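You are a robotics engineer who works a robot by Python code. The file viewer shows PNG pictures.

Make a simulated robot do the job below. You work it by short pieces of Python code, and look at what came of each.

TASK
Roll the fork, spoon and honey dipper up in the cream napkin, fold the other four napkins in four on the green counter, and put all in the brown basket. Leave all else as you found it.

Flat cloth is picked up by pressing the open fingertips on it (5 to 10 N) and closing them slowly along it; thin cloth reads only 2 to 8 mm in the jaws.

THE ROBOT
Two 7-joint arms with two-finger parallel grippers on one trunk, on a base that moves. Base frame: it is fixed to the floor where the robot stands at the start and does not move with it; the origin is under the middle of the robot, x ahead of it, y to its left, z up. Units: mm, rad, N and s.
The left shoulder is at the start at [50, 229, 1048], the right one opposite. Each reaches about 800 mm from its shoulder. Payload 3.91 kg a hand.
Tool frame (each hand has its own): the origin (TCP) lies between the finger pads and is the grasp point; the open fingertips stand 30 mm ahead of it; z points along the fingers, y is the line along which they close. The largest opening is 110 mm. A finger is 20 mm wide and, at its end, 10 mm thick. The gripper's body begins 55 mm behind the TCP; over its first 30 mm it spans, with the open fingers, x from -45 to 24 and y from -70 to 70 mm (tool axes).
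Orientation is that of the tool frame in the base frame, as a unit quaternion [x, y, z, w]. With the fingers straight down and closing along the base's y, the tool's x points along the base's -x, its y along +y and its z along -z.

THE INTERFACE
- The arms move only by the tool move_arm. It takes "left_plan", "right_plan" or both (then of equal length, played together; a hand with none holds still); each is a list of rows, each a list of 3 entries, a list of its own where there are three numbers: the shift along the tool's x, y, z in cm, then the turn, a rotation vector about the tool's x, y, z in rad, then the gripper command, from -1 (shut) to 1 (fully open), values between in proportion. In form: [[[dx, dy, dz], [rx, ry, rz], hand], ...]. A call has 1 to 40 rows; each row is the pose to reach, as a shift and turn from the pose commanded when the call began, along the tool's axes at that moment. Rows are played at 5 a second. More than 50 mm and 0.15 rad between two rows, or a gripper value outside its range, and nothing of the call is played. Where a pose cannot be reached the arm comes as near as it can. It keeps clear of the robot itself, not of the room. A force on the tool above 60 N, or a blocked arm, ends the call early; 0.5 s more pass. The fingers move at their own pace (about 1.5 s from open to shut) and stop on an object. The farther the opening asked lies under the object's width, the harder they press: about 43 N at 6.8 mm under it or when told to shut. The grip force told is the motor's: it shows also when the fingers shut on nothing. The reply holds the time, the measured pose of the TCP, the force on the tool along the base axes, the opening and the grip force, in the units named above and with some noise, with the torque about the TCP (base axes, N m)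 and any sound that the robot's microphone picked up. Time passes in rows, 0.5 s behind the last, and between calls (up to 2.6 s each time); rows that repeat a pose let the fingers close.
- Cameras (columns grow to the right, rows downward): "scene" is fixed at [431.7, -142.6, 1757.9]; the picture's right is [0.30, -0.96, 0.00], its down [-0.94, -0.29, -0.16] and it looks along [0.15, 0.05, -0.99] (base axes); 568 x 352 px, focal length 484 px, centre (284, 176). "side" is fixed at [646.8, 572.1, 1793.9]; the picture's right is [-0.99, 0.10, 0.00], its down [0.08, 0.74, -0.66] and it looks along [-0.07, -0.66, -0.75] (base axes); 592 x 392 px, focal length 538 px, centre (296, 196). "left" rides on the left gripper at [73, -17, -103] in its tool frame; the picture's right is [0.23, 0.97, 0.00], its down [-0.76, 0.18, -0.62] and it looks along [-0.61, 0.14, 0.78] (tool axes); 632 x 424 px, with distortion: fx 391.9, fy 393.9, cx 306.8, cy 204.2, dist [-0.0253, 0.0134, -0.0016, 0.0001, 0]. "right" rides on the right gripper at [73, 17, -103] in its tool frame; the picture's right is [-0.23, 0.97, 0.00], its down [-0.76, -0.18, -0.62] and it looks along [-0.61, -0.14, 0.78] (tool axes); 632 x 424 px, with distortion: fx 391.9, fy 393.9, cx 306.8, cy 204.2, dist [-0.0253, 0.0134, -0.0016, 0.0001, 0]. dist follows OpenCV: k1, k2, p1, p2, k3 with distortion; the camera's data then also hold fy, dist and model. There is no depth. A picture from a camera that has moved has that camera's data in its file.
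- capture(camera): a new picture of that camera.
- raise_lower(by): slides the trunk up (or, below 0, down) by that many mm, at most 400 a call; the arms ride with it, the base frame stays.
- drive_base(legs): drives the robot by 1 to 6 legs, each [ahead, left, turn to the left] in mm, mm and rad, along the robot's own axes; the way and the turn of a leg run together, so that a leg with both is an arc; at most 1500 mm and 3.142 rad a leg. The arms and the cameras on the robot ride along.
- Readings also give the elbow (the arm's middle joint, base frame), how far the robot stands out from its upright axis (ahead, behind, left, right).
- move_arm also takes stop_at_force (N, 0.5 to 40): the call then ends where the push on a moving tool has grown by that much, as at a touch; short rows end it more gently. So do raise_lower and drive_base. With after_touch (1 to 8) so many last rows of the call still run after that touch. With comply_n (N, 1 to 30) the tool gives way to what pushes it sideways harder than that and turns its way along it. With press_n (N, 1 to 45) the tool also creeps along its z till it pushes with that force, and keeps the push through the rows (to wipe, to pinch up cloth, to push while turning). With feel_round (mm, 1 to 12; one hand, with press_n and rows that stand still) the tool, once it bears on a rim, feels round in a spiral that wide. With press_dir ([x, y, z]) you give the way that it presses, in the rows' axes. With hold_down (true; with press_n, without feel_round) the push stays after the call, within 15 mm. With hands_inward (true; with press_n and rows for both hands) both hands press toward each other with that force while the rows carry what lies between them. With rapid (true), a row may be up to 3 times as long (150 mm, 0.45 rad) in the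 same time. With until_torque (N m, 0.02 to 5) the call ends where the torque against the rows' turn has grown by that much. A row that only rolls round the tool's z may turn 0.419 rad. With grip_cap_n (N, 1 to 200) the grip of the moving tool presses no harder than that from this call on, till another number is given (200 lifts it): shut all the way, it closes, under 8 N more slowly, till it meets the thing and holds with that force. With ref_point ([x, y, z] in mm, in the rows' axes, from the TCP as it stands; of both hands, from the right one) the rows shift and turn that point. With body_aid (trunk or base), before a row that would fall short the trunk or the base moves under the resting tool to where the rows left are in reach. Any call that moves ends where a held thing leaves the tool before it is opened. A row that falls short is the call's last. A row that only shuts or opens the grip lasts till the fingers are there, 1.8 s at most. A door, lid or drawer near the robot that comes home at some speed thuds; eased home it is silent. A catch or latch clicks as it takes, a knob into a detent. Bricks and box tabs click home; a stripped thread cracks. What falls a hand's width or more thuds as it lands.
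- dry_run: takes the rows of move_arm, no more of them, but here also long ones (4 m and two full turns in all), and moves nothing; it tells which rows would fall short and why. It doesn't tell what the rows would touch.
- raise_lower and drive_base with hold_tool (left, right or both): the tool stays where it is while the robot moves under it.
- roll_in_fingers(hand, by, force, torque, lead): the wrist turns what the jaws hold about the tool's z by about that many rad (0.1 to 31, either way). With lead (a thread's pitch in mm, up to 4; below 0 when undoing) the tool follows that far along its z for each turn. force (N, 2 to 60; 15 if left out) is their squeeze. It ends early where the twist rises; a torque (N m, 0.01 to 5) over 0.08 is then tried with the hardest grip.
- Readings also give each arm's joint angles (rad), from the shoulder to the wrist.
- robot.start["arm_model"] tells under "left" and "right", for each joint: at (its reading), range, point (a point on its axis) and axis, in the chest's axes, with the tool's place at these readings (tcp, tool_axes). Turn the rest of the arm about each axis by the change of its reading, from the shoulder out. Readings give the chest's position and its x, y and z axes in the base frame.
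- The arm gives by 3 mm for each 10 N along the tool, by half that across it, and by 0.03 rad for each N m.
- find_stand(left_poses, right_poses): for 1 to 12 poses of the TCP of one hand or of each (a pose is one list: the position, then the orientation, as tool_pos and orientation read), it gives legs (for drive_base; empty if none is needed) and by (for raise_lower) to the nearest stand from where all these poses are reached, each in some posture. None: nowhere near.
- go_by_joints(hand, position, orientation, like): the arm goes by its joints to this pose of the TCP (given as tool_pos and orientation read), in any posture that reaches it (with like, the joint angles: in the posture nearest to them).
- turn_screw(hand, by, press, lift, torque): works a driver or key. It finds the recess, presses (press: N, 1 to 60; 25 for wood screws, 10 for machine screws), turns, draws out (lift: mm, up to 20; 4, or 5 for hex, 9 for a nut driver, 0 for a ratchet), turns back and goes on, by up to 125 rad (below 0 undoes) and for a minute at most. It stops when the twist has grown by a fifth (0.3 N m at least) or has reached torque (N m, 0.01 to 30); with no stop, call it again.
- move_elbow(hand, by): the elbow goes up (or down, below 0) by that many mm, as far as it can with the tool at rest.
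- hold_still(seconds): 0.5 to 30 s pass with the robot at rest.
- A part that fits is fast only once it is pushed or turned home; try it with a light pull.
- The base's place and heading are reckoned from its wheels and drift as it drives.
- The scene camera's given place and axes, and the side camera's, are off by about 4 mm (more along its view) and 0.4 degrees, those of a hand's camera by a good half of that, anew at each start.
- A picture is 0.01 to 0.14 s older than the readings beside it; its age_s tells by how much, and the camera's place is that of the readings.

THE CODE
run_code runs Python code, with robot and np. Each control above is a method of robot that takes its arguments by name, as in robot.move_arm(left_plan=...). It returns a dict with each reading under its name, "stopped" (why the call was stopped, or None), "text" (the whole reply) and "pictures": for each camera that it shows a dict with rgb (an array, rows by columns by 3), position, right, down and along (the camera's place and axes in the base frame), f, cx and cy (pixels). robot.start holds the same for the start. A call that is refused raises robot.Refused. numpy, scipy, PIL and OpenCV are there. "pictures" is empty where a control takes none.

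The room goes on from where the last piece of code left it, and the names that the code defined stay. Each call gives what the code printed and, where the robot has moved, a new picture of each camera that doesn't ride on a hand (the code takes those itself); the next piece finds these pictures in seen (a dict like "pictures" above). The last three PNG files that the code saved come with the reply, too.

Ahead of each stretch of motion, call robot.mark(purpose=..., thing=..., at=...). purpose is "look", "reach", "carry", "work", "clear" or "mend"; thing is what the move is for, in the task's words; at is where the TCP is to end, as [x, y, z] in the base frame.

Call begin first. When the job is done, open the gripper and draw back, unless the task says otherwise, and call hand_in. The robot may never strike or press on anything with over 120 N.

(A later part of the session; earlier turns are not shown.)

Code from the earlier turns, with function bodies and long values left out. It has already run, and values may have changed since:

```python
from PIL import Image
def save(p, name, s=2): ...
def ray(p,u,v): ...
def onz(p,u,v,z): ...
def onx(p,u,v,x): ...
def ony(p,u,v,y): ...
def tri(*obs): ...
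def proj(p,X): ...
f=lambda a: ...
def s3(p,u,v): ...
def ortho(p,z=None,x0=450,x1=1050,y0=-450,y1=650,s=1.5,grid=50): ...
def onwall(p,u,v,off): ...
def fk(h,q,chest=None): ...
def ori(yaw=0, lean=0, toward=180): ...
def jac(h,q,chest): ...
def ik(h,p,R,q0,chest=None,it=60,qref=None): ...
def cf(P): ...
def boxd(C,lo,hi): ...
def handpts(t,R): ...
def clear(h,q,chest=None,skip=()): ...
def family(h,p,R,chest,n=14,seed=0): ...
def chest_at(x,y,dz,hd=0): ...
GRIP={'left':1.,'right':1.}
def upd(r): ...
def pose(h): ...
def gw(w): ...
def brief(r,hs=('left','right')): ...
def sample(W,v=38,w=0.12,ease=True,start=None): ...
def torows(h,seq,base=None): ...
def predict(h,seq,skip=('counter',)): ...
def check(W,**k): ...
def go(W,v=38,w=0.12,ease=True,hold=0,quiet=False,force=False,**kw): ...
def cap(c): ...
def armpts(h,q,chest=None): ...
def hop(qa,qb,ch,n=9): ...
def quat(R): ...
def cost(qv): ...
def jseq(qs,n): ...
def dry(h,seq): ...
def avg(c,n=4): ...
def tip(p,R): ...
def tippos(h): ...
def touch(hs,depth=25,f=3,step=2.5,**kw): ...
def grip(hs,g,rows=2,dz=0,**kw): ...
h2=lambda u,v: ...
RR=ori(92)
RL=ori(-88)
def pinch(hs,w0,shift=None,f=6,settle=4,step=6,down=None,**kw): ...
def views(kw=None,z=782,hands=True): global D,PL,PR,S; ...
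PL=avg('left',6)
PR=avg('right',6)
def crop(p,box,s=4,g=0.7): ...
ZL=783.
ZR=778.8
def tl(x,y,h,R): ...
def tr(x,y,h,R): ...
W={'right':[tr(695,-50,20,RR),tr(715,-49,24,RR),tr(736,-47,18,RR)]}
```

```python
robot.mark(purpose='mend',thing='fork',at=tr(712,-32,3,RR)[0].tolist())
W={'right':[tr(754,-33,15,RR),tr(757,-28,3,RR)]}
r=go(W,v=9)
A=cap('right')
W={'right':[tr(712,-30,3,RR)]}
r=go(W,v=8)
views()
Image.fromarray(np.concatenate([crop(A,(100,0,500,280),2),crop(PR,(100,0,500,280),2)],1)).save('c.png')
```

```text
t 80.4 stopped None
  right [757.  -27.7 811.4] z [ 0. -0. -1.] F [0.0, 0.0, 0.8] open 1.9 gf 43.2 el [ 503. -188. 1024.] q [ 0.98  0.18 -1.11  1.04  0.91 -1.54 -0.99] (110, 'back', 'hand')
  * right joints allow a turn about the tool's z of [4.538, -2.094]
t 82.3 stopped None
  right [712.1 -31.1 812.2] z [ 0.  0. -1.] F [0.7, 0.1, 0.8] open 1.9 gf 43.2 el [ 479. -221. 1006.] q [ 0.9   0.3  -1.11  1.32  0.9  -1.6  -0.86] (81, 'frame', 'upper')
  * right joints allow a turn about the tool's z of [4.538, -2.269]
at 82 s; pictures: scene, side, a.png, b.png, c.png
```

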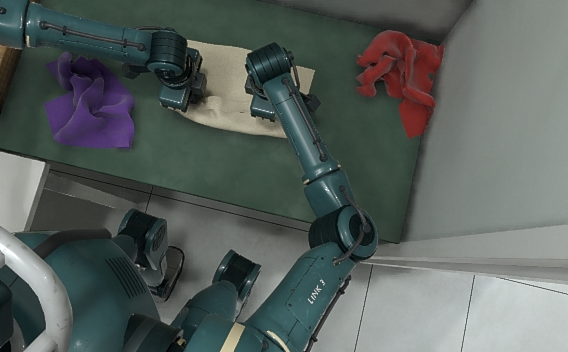

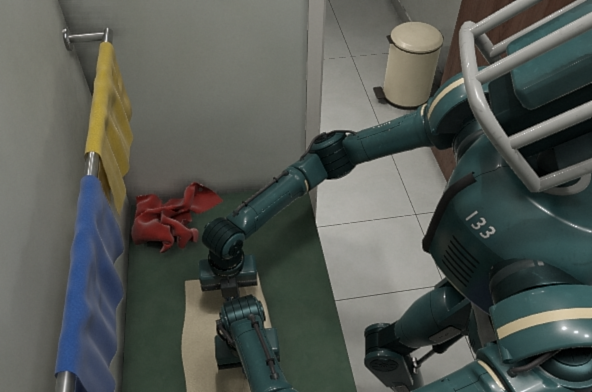

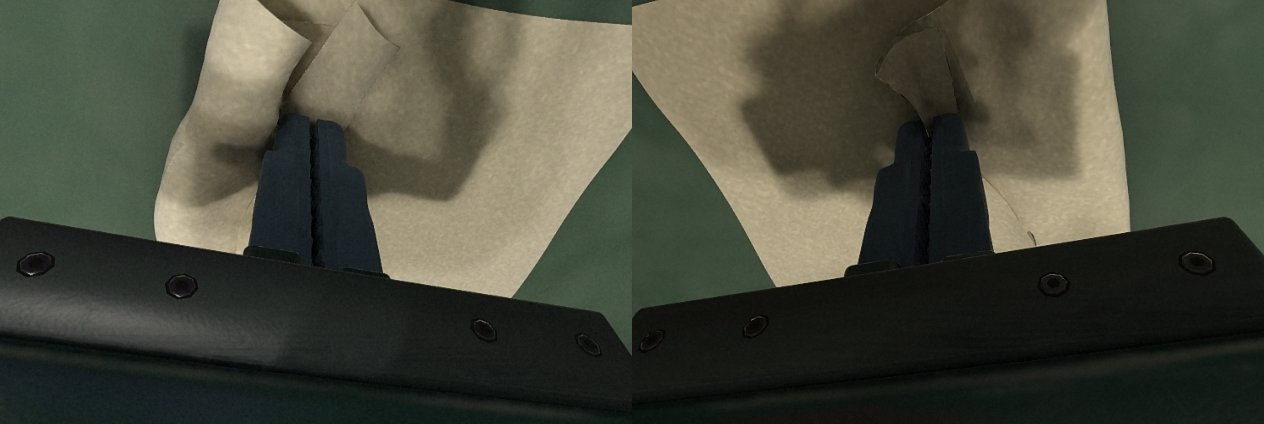

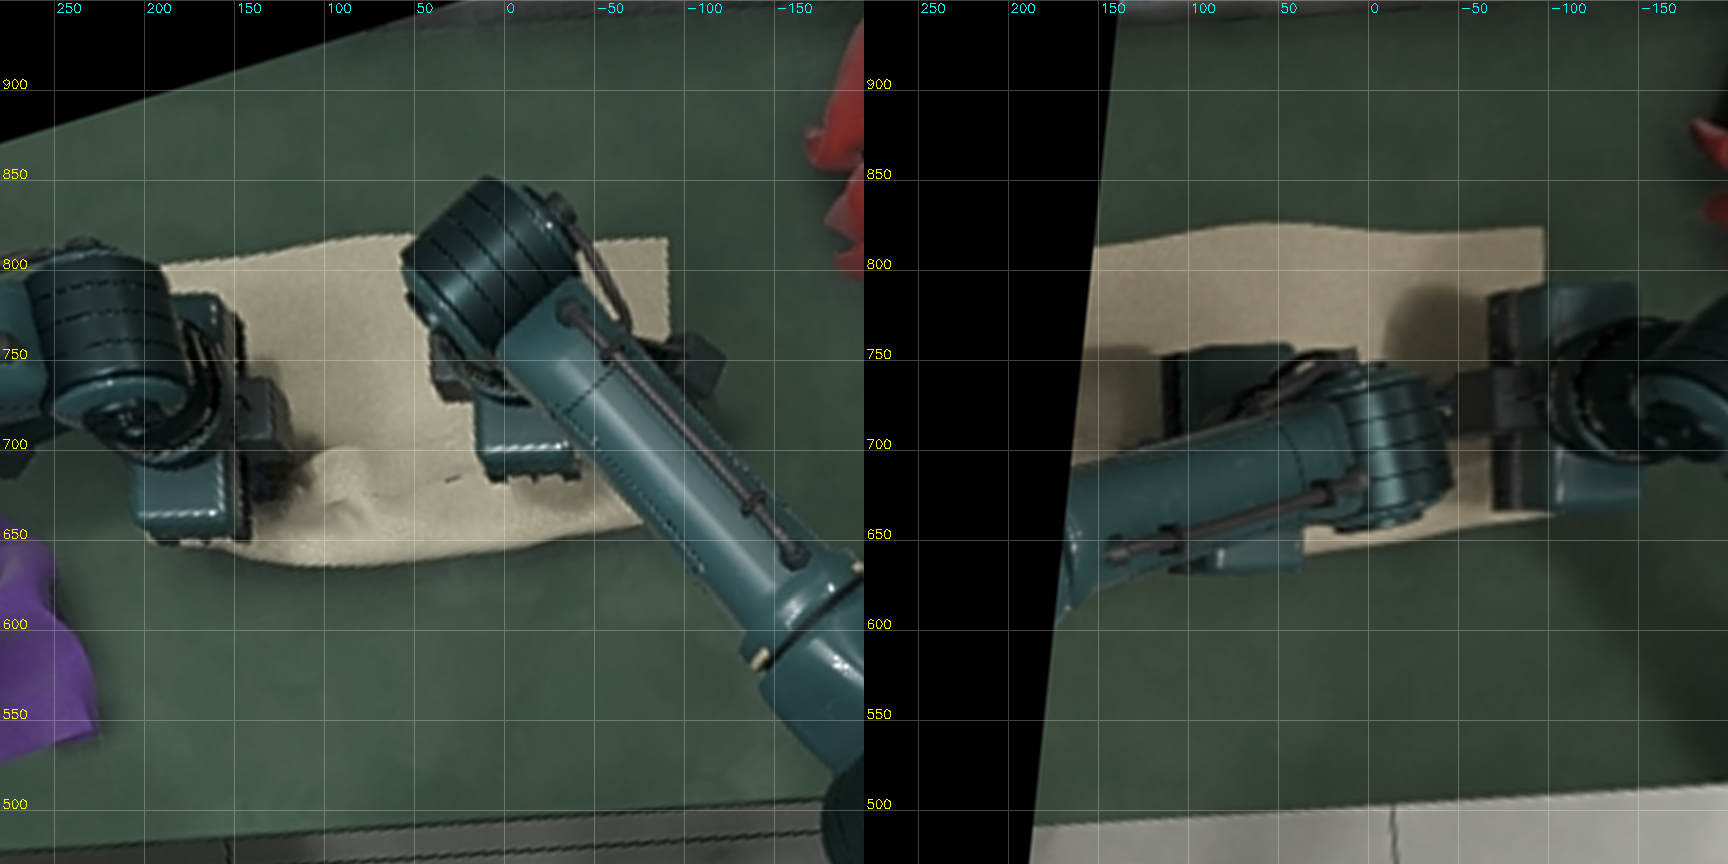

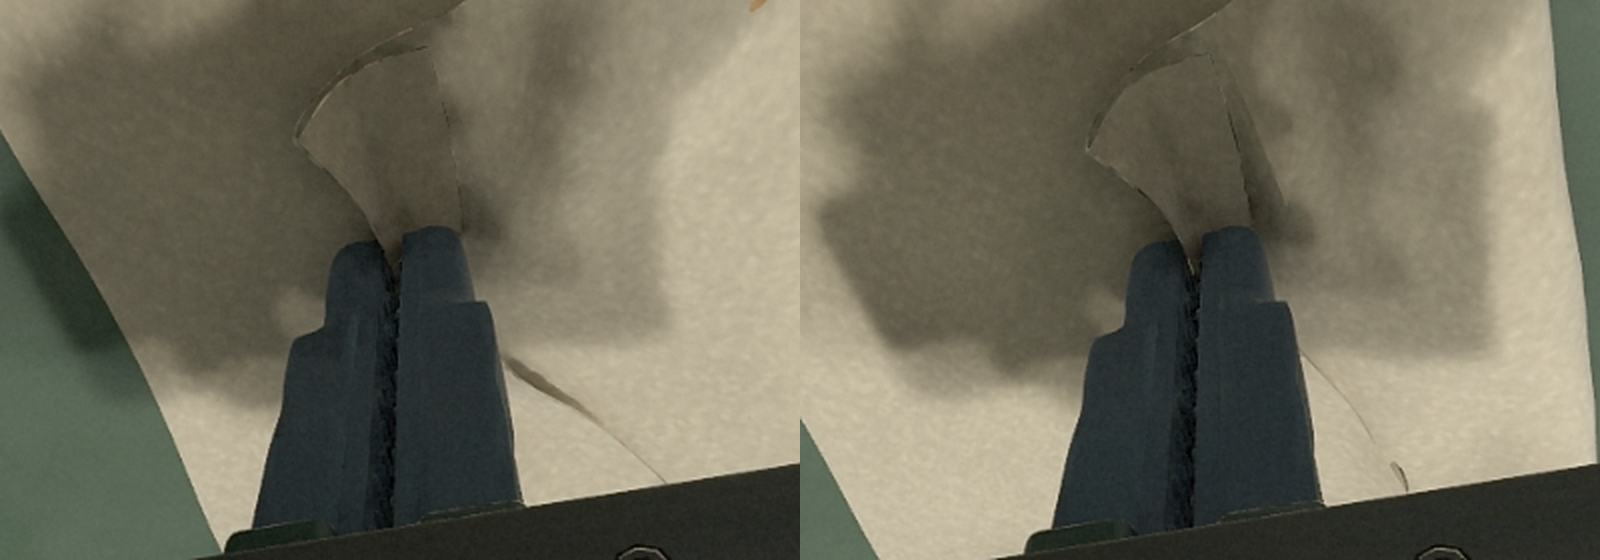

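```python
r=go({'right':[tr(708,-46,3,RR)]},v=9,quiet=True)
robot.mark(purpose='clear',thing='cream napkin',at=tr(712,-46,35,RR)[0].tolist())
W={'right':[tr(712,-46,5,RR)+(gw(12),),tr(718,-46,30,RR)+(gw(16),),tr(760,-45,42,RR)+(gw(46),),tr(788,-45,22,RR)],
   'left':[tl(690,134,8,RL)+(gw(12),),tl(697,134,34,RL)+(gw(16),),tl(745,138,44,RL)+(gw(46),),tl(780,140,22,RL)]}
check(W,v=[3,14,25,20]);r=go(W,v=[3,14,25,20])
views()
```

```text
right 10 rows {'clear': (69, 'frame', 'upper', 0), 'ikerr': np.float64(0.1), 'lim': np.float64(0.36), 'q': [1.06, 0.13, -1.09, 0.88, 0.93, -1.53, -1.1], 'el': [519.0, -176.0, 1045.0]}
left 10 rows {'clear': (78, 'back', 'hand', 9), 'ikerr': np.float64(0.1), 'lim': np.float64(0.67), 'q': [1.39, 0.28, -1.82, 1.11, 1.54, -1.22, -0.55], 'el': [608.0, 365.0, 1128.0]}
dry: every row is in reach
t 86.1 stopped None
  right [789.  -44.6 830.6] z [-0.01 -0.   -1.  ] F [0.1, 0.0, 0.4] open 45.6 gf 0.1 el [ 520. -173. 1045.] q [ 1.07  0.12 -1.08  0.86  0.93 -1.54 -1.11] (78, 'back', 'hand')
  left [779.1 139.7 834.9] z [-0. -0. -1.] F [-0.2, 0.0, 0.2] open 45.9 gf 0.1 el [ 609.  365. 1127.] q [ 1.39  0.28 -1.82  1.12  1.55 -1.23 -0.55] (78, 'back', 'hand')
  * left joints allow a turn about the tool's z of [2.443, -3.491]
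  * right joints allow a turn about the tool's z of [4.538, -1.92]
at 86 s; pictures: scene, side, a.png, b.png
```

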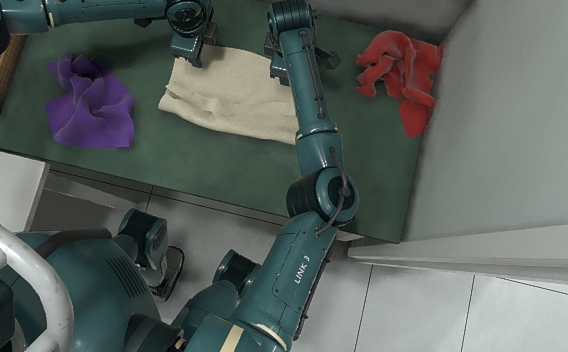

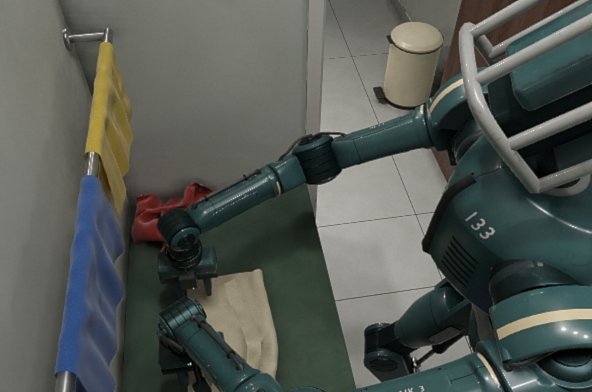

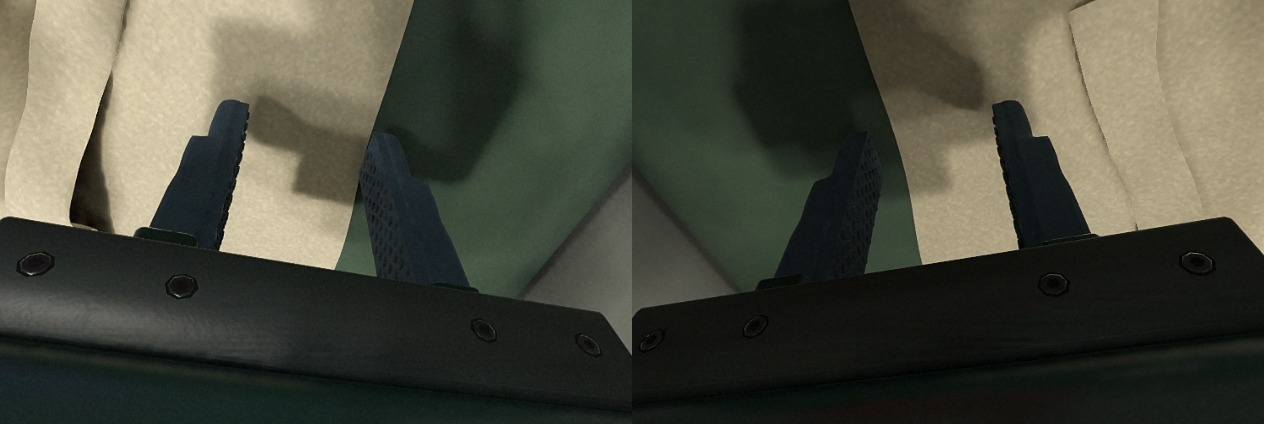

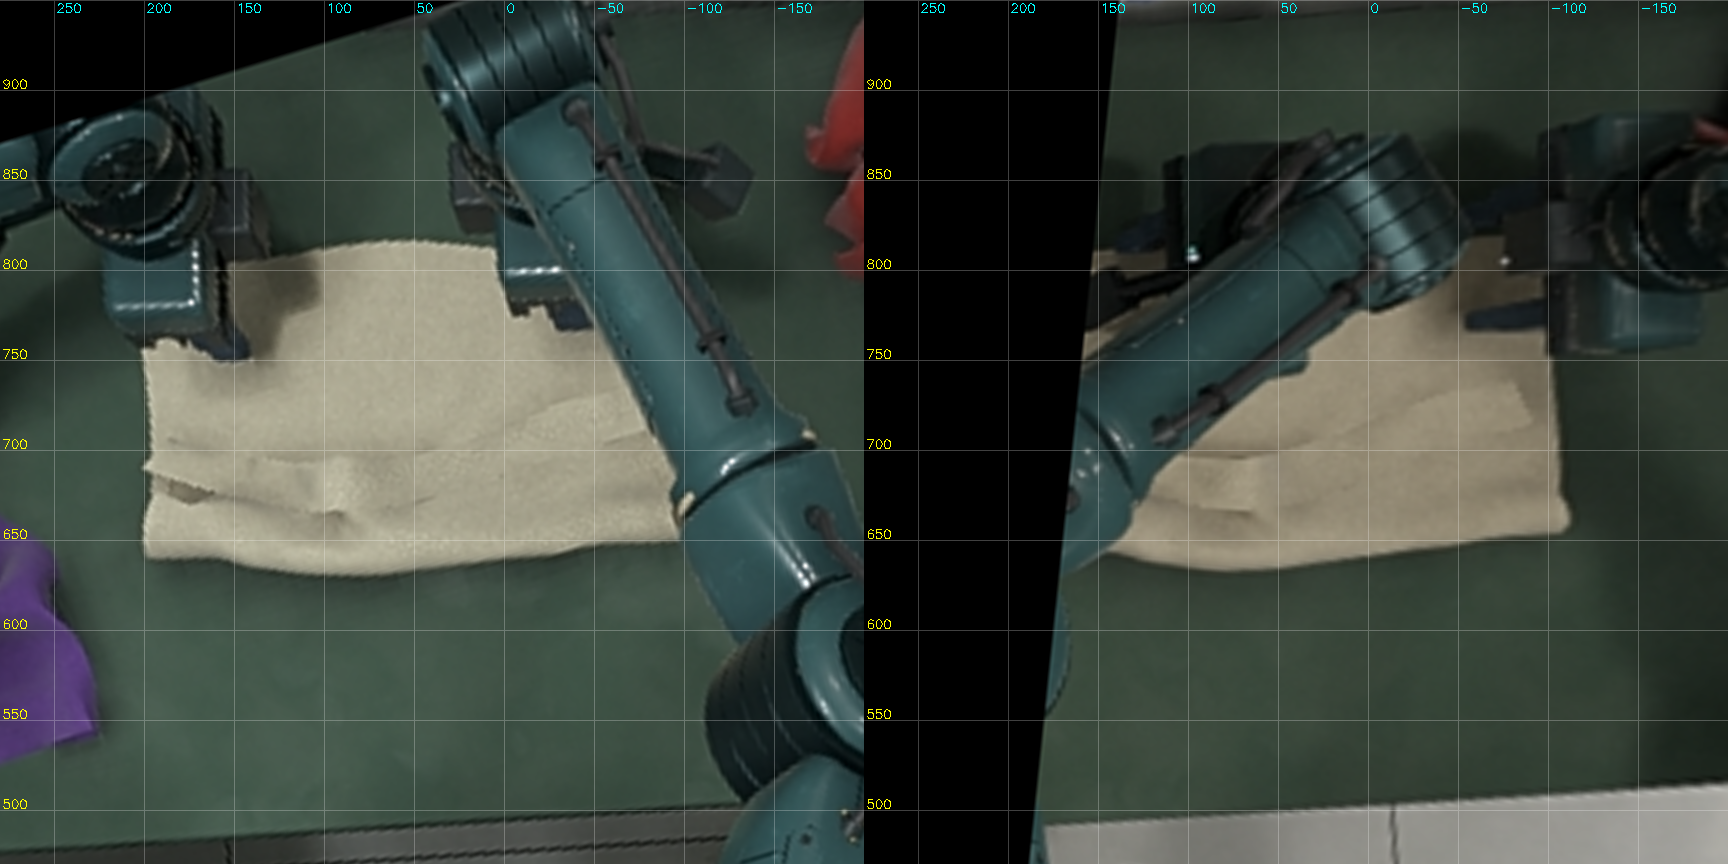

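```python
print('L hem',onz(PL,385,100,783).round(),onz(PL,345,230,783).round(),'R hem',onz(PR,885-632,100,779).round(),onz(PR,915-632,230,779).round())
def pinch(hs,w0,shift=None,f=7,settle=3,step=5,**kw):
    plan={};wm=max(w0.values()) if isinstance(w0,dict) else w0
    n=int(np.ceil((wm-12)/step))
    for h in hs:
        p,R=pose(h);w=w0[h] if isinstance(w0,dict) else w0
        sh=np.zeros(3) if shift is None else np.array(shift[h] if isinstance(shift,dict) else shift,float)
        seq=[(p,R,gw(w))]*settle
        for i in range(1,n+1):
            wi=w-(w-12)*i/n;seq.append((p+sh*(1-wi/w),R,gw(wi)))
        seq+=[(p+sh,R,-1)]*3
        plan[h+'_plan']=torows(h,seq);GRIP[h]=-1
    r=upd(robot.move_arm(**plan,press_n=f,**kw));brief(r,hs);print('  tips',[tippos(h).round(1) for h in hs]);return r
robot.mark(purpose='reach',thing='cream napkin',at=tr(782,-45,1,RR)[0].tolist())
r=go({'right':[tr(781,-45,3,RR)],'left':[tl(774,140,3,RL)]},v=9,quiet=True)
robot.mark(purpose='work',thing='cream napkin',at=tr(781,-45,1,RR)[0].tolist())
r=pinch(['left','right'],46)
views()
```

```text
L hem [808. 155. 783.] [815.  82. 783.] R hem [810. -58. 779.] [814.  15. 779.]
t 96.3 stopped None
  left [775.2 139.8 814.6] z [ 0.01 -0.   -1.  ] F [1.2, -0.2, 6.9] open 2.2 gf 7.1 el [ 606.  364. 1115.] q [ 1.35  0.27 -1.83  1.11  1.51 -1.19 -0.54] (83, 'back', 'hand')
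  right [780.4 -44.7 807.5] z [ 0.01 -0.   -1.  ] F [-0.9, -0.5, 7.3] open 1.9 gf 43.6 el [ 512. -176. 1031.] q [ 1.02  0.14 -1.09  0.88  0.9  -1.49 -1.09] (88, 'back', 'hand')
  * left_mean force [0.59, -0.06, 6.8]
  * right_mean force [-0.93, -0.22, 6.71]
  * left joints allow a turn about the tool's z of [2.443, -3.491]
  * right joints allow a turn about the tool's z of [4.538, -1.92]
  tips [array([775.5, 139.7, 784.6]), array([780.6, -44.7, 777.5])]
at 96 s; pictures: scene, side, a.png, b.png
```

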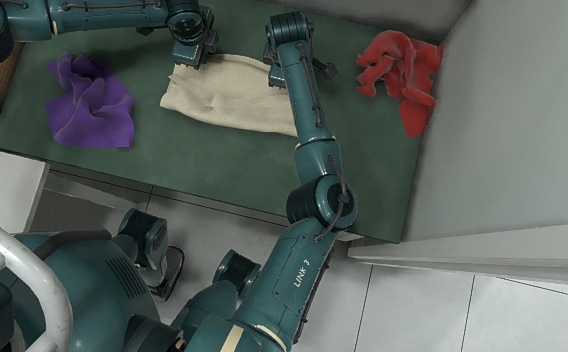

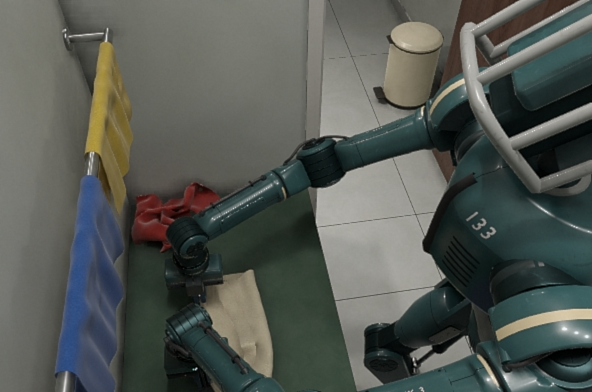

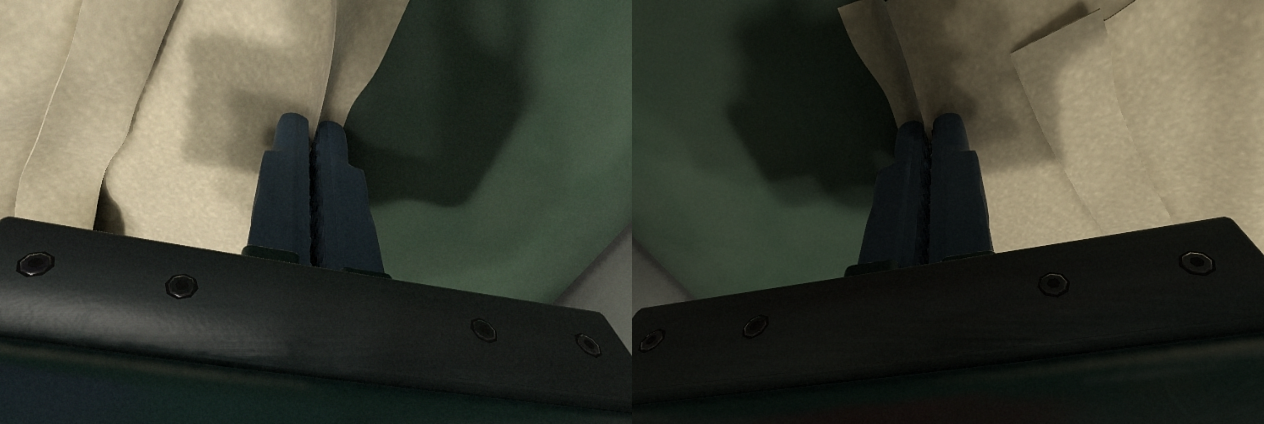

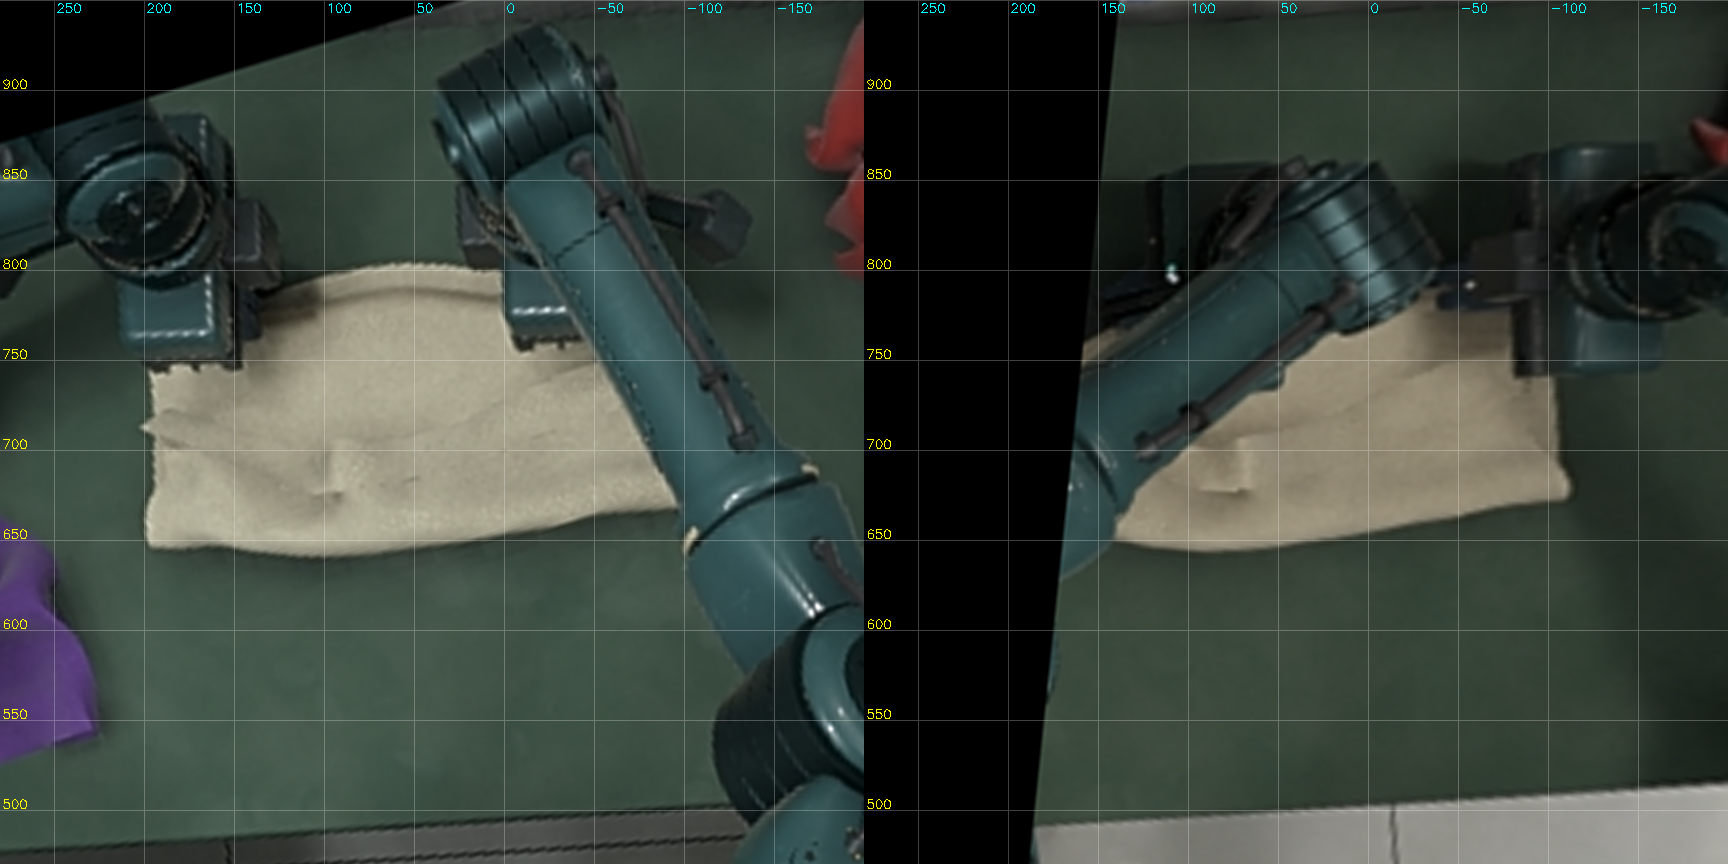

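```python
robot.mark(purpose='work',thing='cream napkin',at=tr(600,-45,8,RR)[0].tolist())
W={'right':[tr(779,-45,5,RR),tr(770,-45,30,RR),tr(745,-45,58,RR),tr(705,-45,66,RR),tr(660,-45,52,RR),tr(622,-45,30,RR)],
   'left':[tl(774,140,6,RL),tl(764,140,35,RL),tl(735,140,68,RL),tl(695,140,76,RL),tl(650,140,60,RL),tl(612,140,34,RL)]}
r=go(W,v=[3,12,14,14,14,12])
views()
```

```text
t 100.6 stopped None
  right [622.2 -45.6 835.5] z [-0.  0. -1.] F [0.3, 0.3, 0.5] open 1.9 gf 42.7 el [ 430. -275.  990.] q [ 0.76  0.5  -1.07  1.79  0.9  -1.73 -0.68] (43, 'frame', 'upper')
  left [611.7 139.3 843.5] z [-0.  0. -1.] F [0.0, -0.3, 0.2] open 2.2 gf 7.0 el [ 600.  420. 1138.] q [ 1.42  0.46 -1.91  1.86  1.31 -1.23  0.06] (212, 'rail', 'upper')
  * left joints allow a turn about the tool's z of [2.967, -3.491]
  * right joints allow a turn about the tool's z of [4.014, -2.443]
at 101 s; pictures: scene, side, a.png, b.png
```

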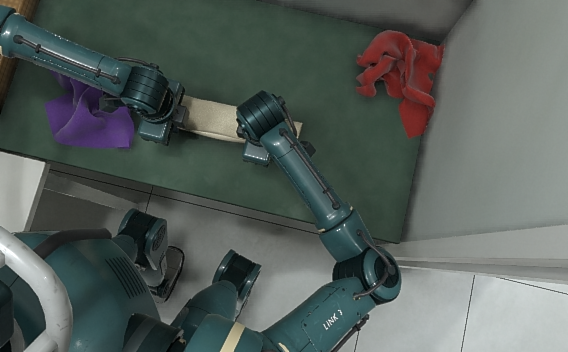

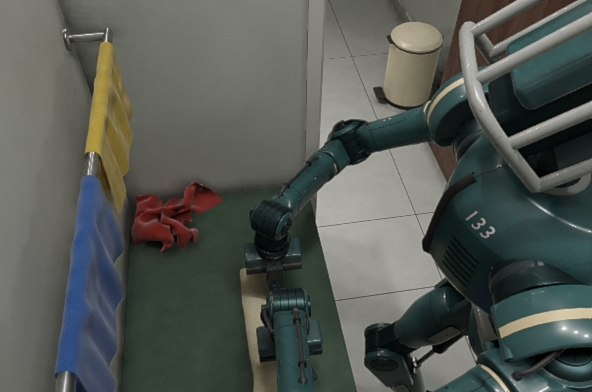

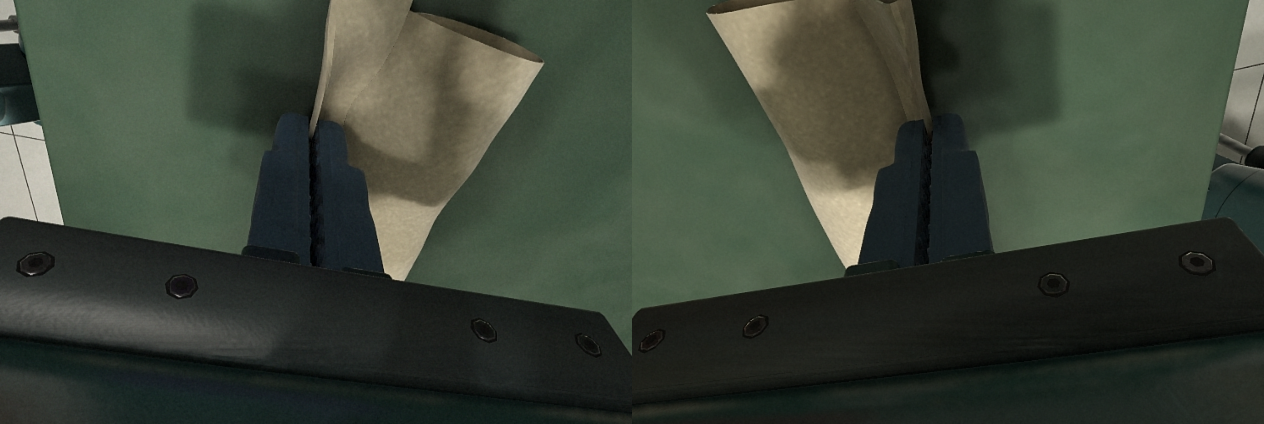

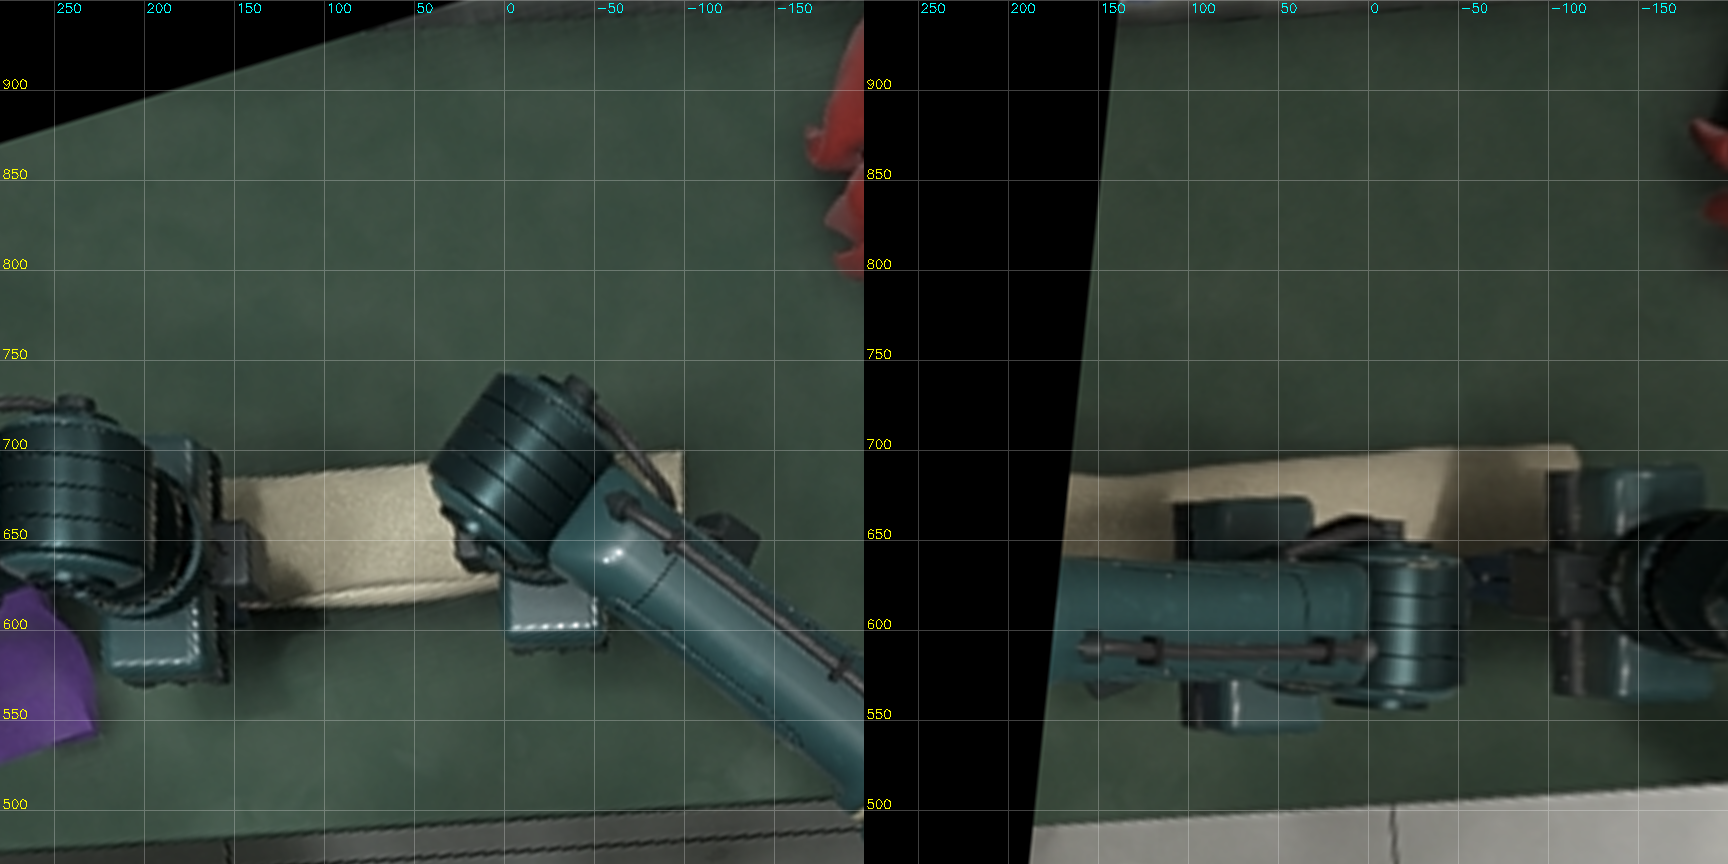

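```python
robot.mark(purpose='work',thing='cream napkin',at=tr(590,-45,6,RR)[0].tolist())
W={'right':[tr(604,-45,15,RR),tr(592,-45,6,RR)],'left':[tl(596,140,17,RL),tl(584,140,7,RL)]}
r=go(W,v=9)
views()
```

```text
t 102.3 stopped None
  right [591.9 -45.  815.2] z [-0.  0. -1.] F [0.4, 0.2, 0.7] open 1.9 gf 43.2 el [ 410. -284.  980.] q [ 0.68  0.54 -1.1   1.87  0.85 -1.7  -0.63] (48, 'frame', 'upper')
  left [583.9 139.7 820.3] z [-0.  0. -1.] F [0.2, -0.3, 0.2] open 2.2 gf 6.8 el [ 597.  418. 1122.] q [ 1.37  0.45 -1.94  1.91  1.23 -1.22  0.15] (206, 'basket', 'upper')
  * left joints allow a turn about the tool's z of [3.142, -3.491]
  * right joints allow a turn about the tool's z of [4.014, -2.618]
at 102 s; pictures: scene, side, a.png, b.png
```

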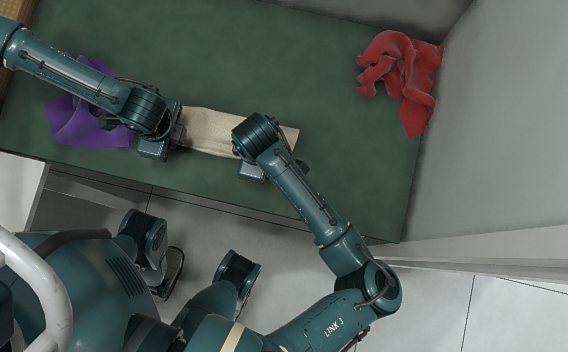

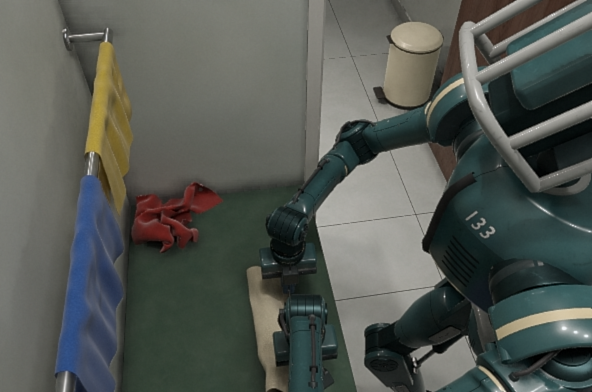

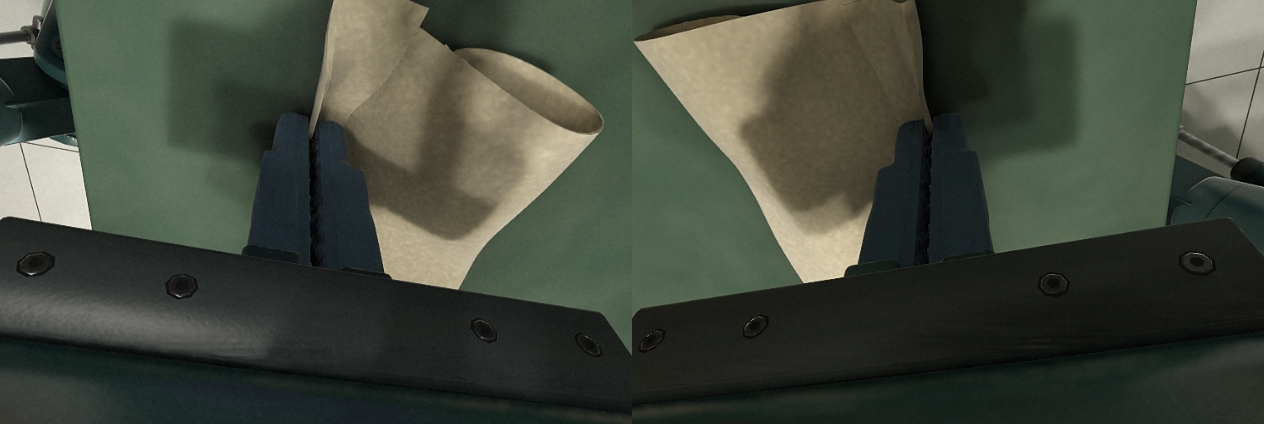

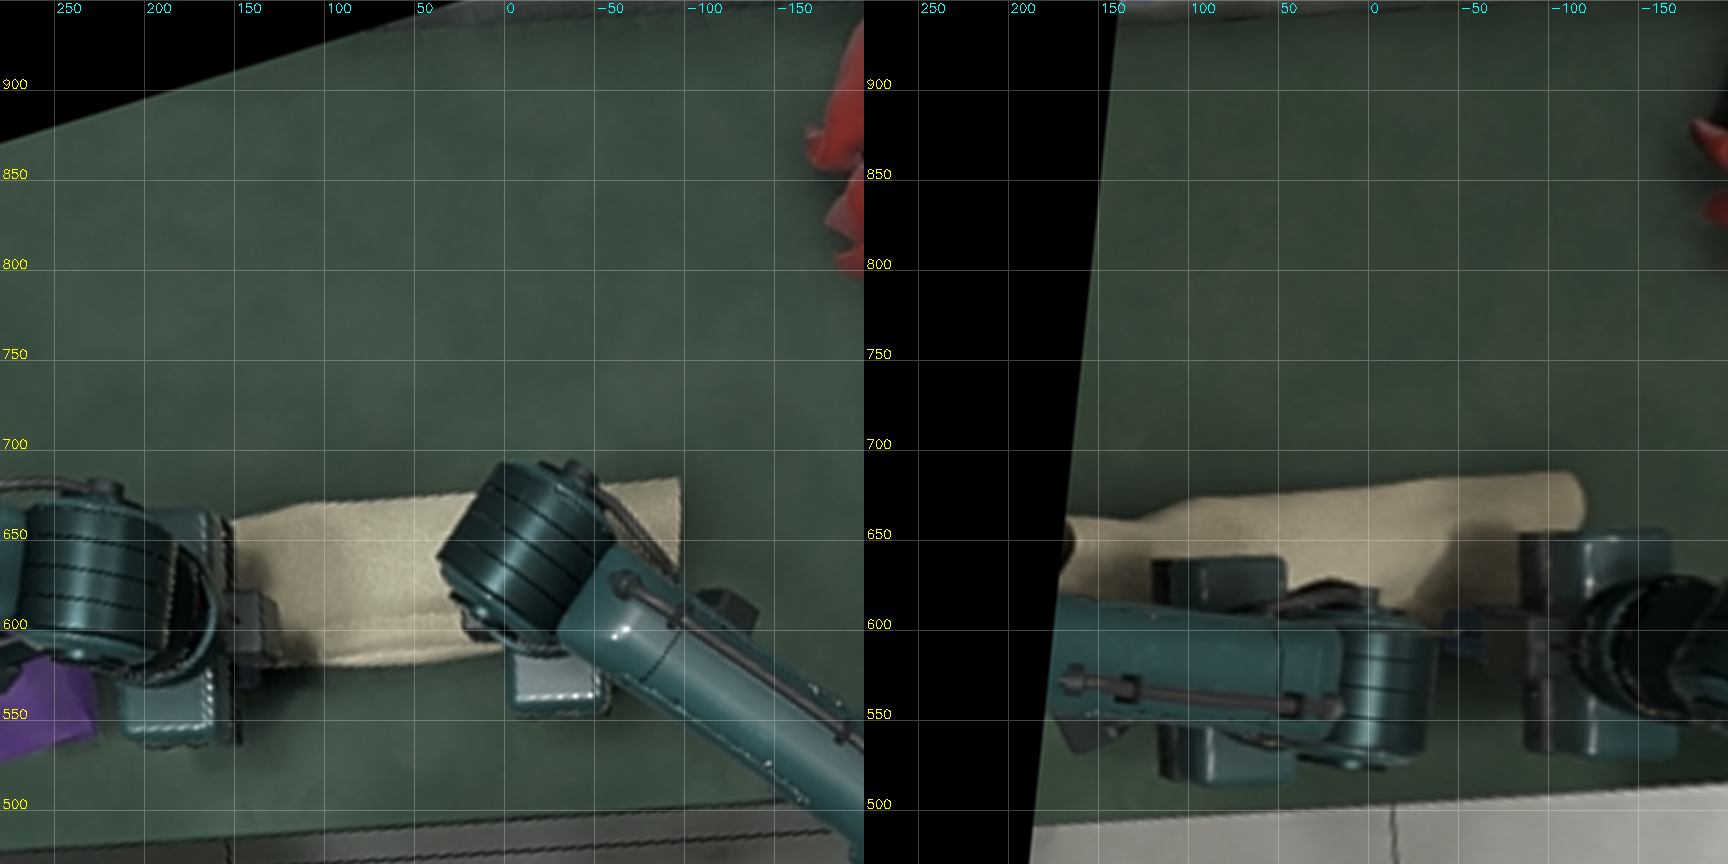

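```python
robot.mark(purpose='clear',thing='cream napkin',at=tr(648,-35,50,RR)[0].tolist())
RR2=ori(95);RL2=ori(-85)
W={'right':[tr(586,-45,7,RR)+(gw(12),),tr(580,-45,28,RR)+(gw(20),),tr(615,-38,55,RR2)+(gw(60),),tr(648,-35,52,RR2)+(gw(80),)],
   'left':[tl(578,140,8,RL)+(gw(12),),tl(572,138,30,RL)+(gw(20),),tl(605,115,58,RL2)+(gw(60),),tl(636,100,55,RL2)+(gw(80),)]}
r=go(W,v=[3,14,22,20])
views(z=790)
```

```text
t 104.6 stopped None
  right [648.5 -34.5 860.3] z [-0.01 -0.01 -1.  ] F [0.1, 0.2, 0.4] open 80.0 gf 0.0 el [ 456. -258. 1003.] q [ 0.84  0.43 -1.07  1.7   0.93 -1.78 -0.75] (48, 'frame', 'upper')
  left [635.8 100.7 868.3] z [-0. -0. -1.] F [-0.1, -0.2, 0.1] open 80.0 gf 0.1 el [ 608.  388. 1145.] q [ 1.44  0.35 -1.83  1.73  1.4  -1.29  0.05] (203, 'rail', 'upper')
  * left joints allow a turn about the tool's z of [2.967, -2.967]
  * right joints allow a turn about the tool's z of [4.014, -2.443]
at 105 s; pictures: scene, side, a.png, b.png
```

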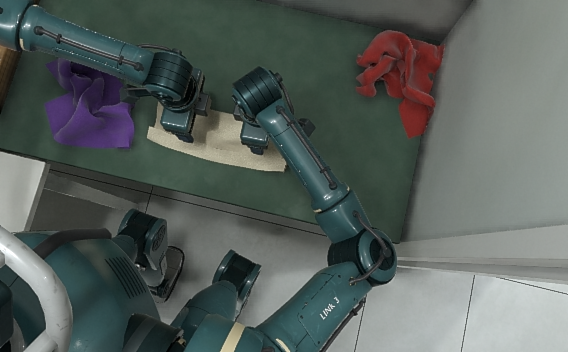

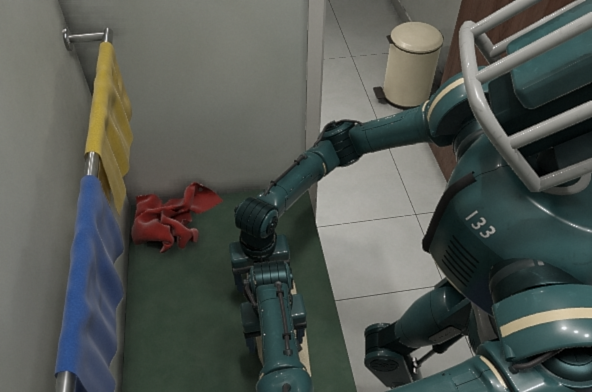

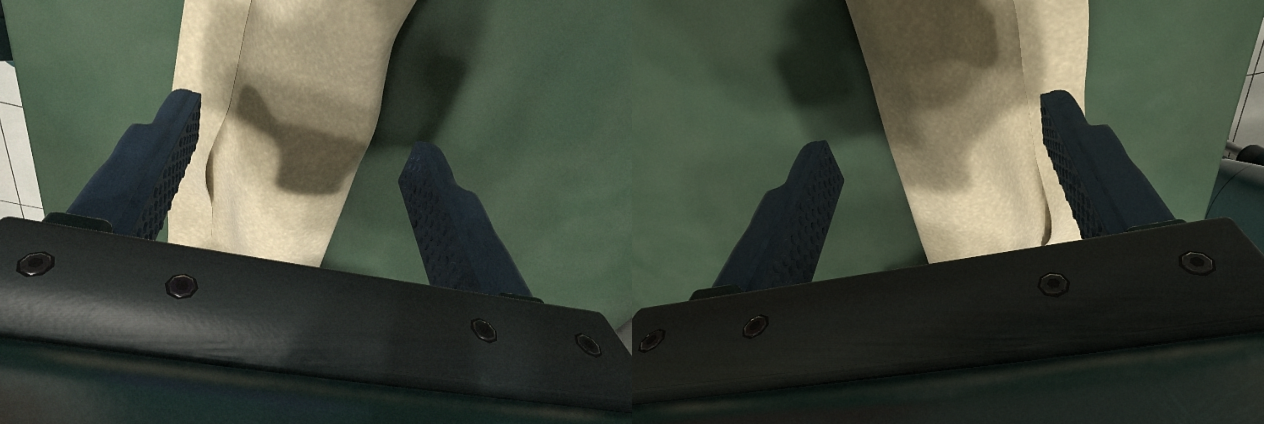

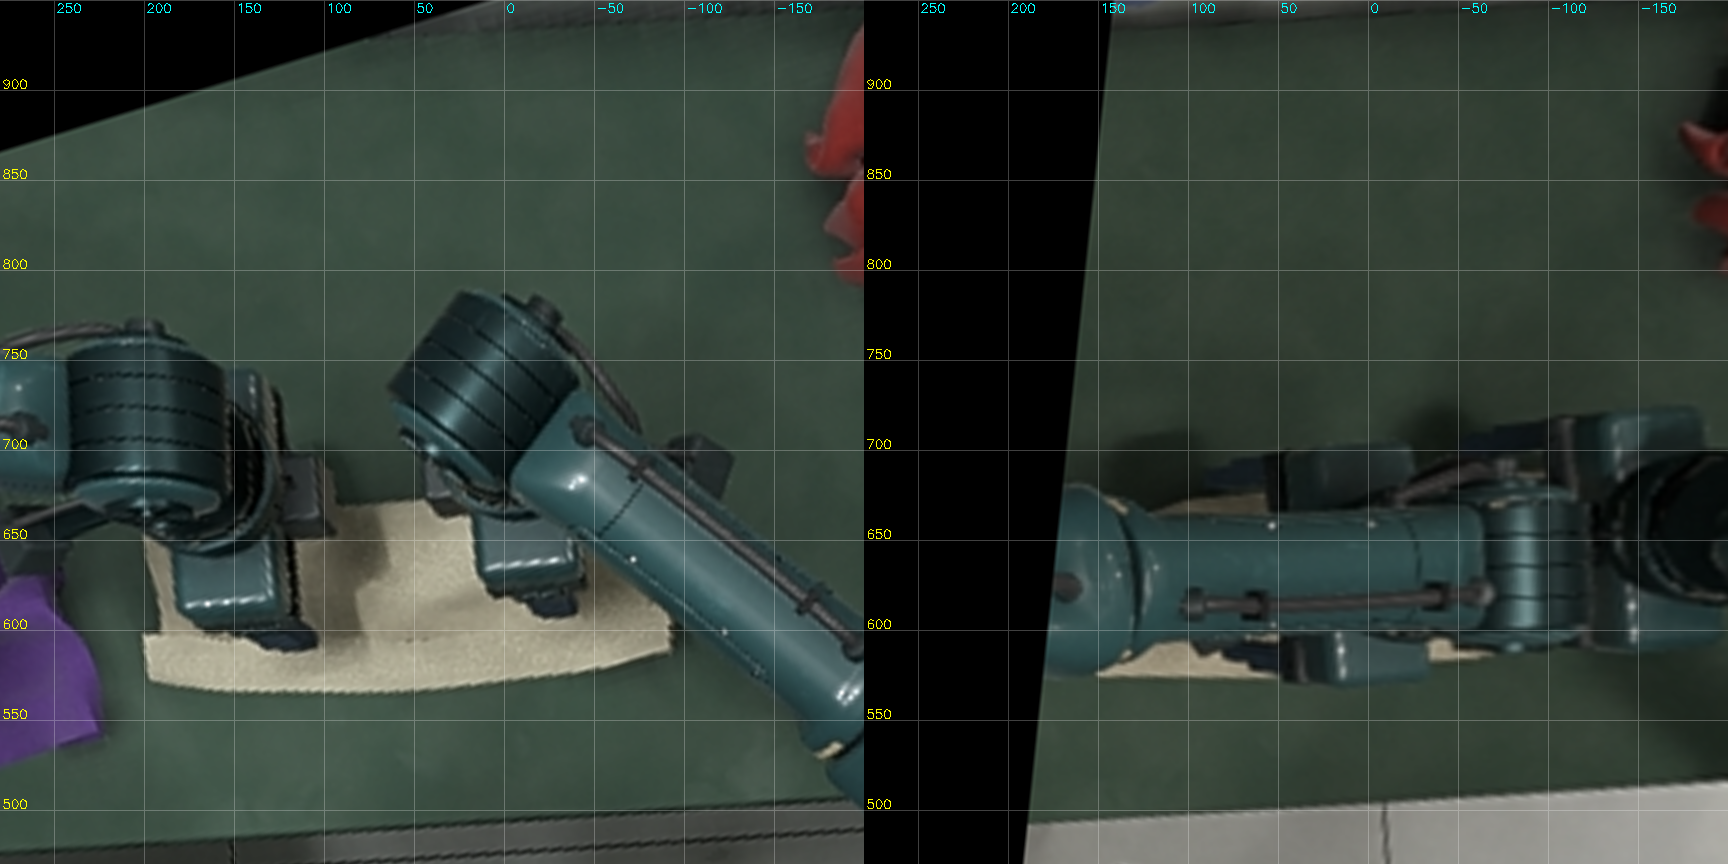

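```python
robot.mark(purpose='reach',thing='cream napkin',at=tr(650,-35,4,RR2)[0].tolist())
r=go({'right':[tr(650,-35,22,RR2)],'left':[tl(640,100,22,RL2)]},v=16,quiet=True)
r=go({'right':[tr(650,-35,3.5,RR2)],'left':[tl(640,100,3.5,RL2)]},v=4,stop_at_force=3)
robot.mark(purpose='work',thing='cream napkin',at=tr(650,-35,4,RR2)[0].tolist())
r=grip(['left','right'],-1,rows=5,grip_cap_n=12)
views(z=790)
```

```text
t 107.6 stopped None
  right [650.4 -35.1 812.9] z [ 0.01  0.   -1.  ] F [0.1, 0.1, 0.5] open 80.0 gf 0.1 el [ 444. -255.  989.] q [ 0.78  0.42 -1.1   1.62  0.87 -1.66 -0.79] (54, 'frame', 'upper')
  left [639.9 100.2 817.3] z [ 0. -0. -1.] F [-0.1, -0.1, 0.2] open 80.0 gf 0.1 el [ 604.  379. 1116.] q [ 1.35  0.32 -1.88  1.63  1.32 -1.22  0.03] (217, 'basket', 'upper')
  * left joints allow a turn about the tool's z of [2.967, -3.665]
  * right joints allow a turn about the tool's z of [3.84, -2.443]
t 113.6 stopped None
  left [640.3  99.4 818. ] z [ 0.   -0.01 -1.  ] F [1.6, -2.3, 2.3] open 19.5 gf 12.1 el [ 605.  379. 1118.] q [ 1.36  0.32 -1.89  1.63  1.33 -1.2   0.03] (218, 'back', 'hand')
  right [650.  -34.4 814.1] z [ 0.    0.01 -1.  ] F [-1.3, 1.3, 3.6] open 19.8 gf 9.9 el [ 445. -255.  989.] q [ 0.78  0.42 -1.1   1.62  0.88 -1.66 -0.8 ] (54, 'frame', 'upper')
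  * left_mean force [0.34, -0.58, 1.39]
  * right_mean force [-0.36, 0.49, 1.58]
  * left joints allow a turn about the tool's z of [2.967, -3.665]
  * right joints allow a turn about the tool's z of [3.84, -2.443]
at 114 s; pictures: scene, side, a.png, b.png
```

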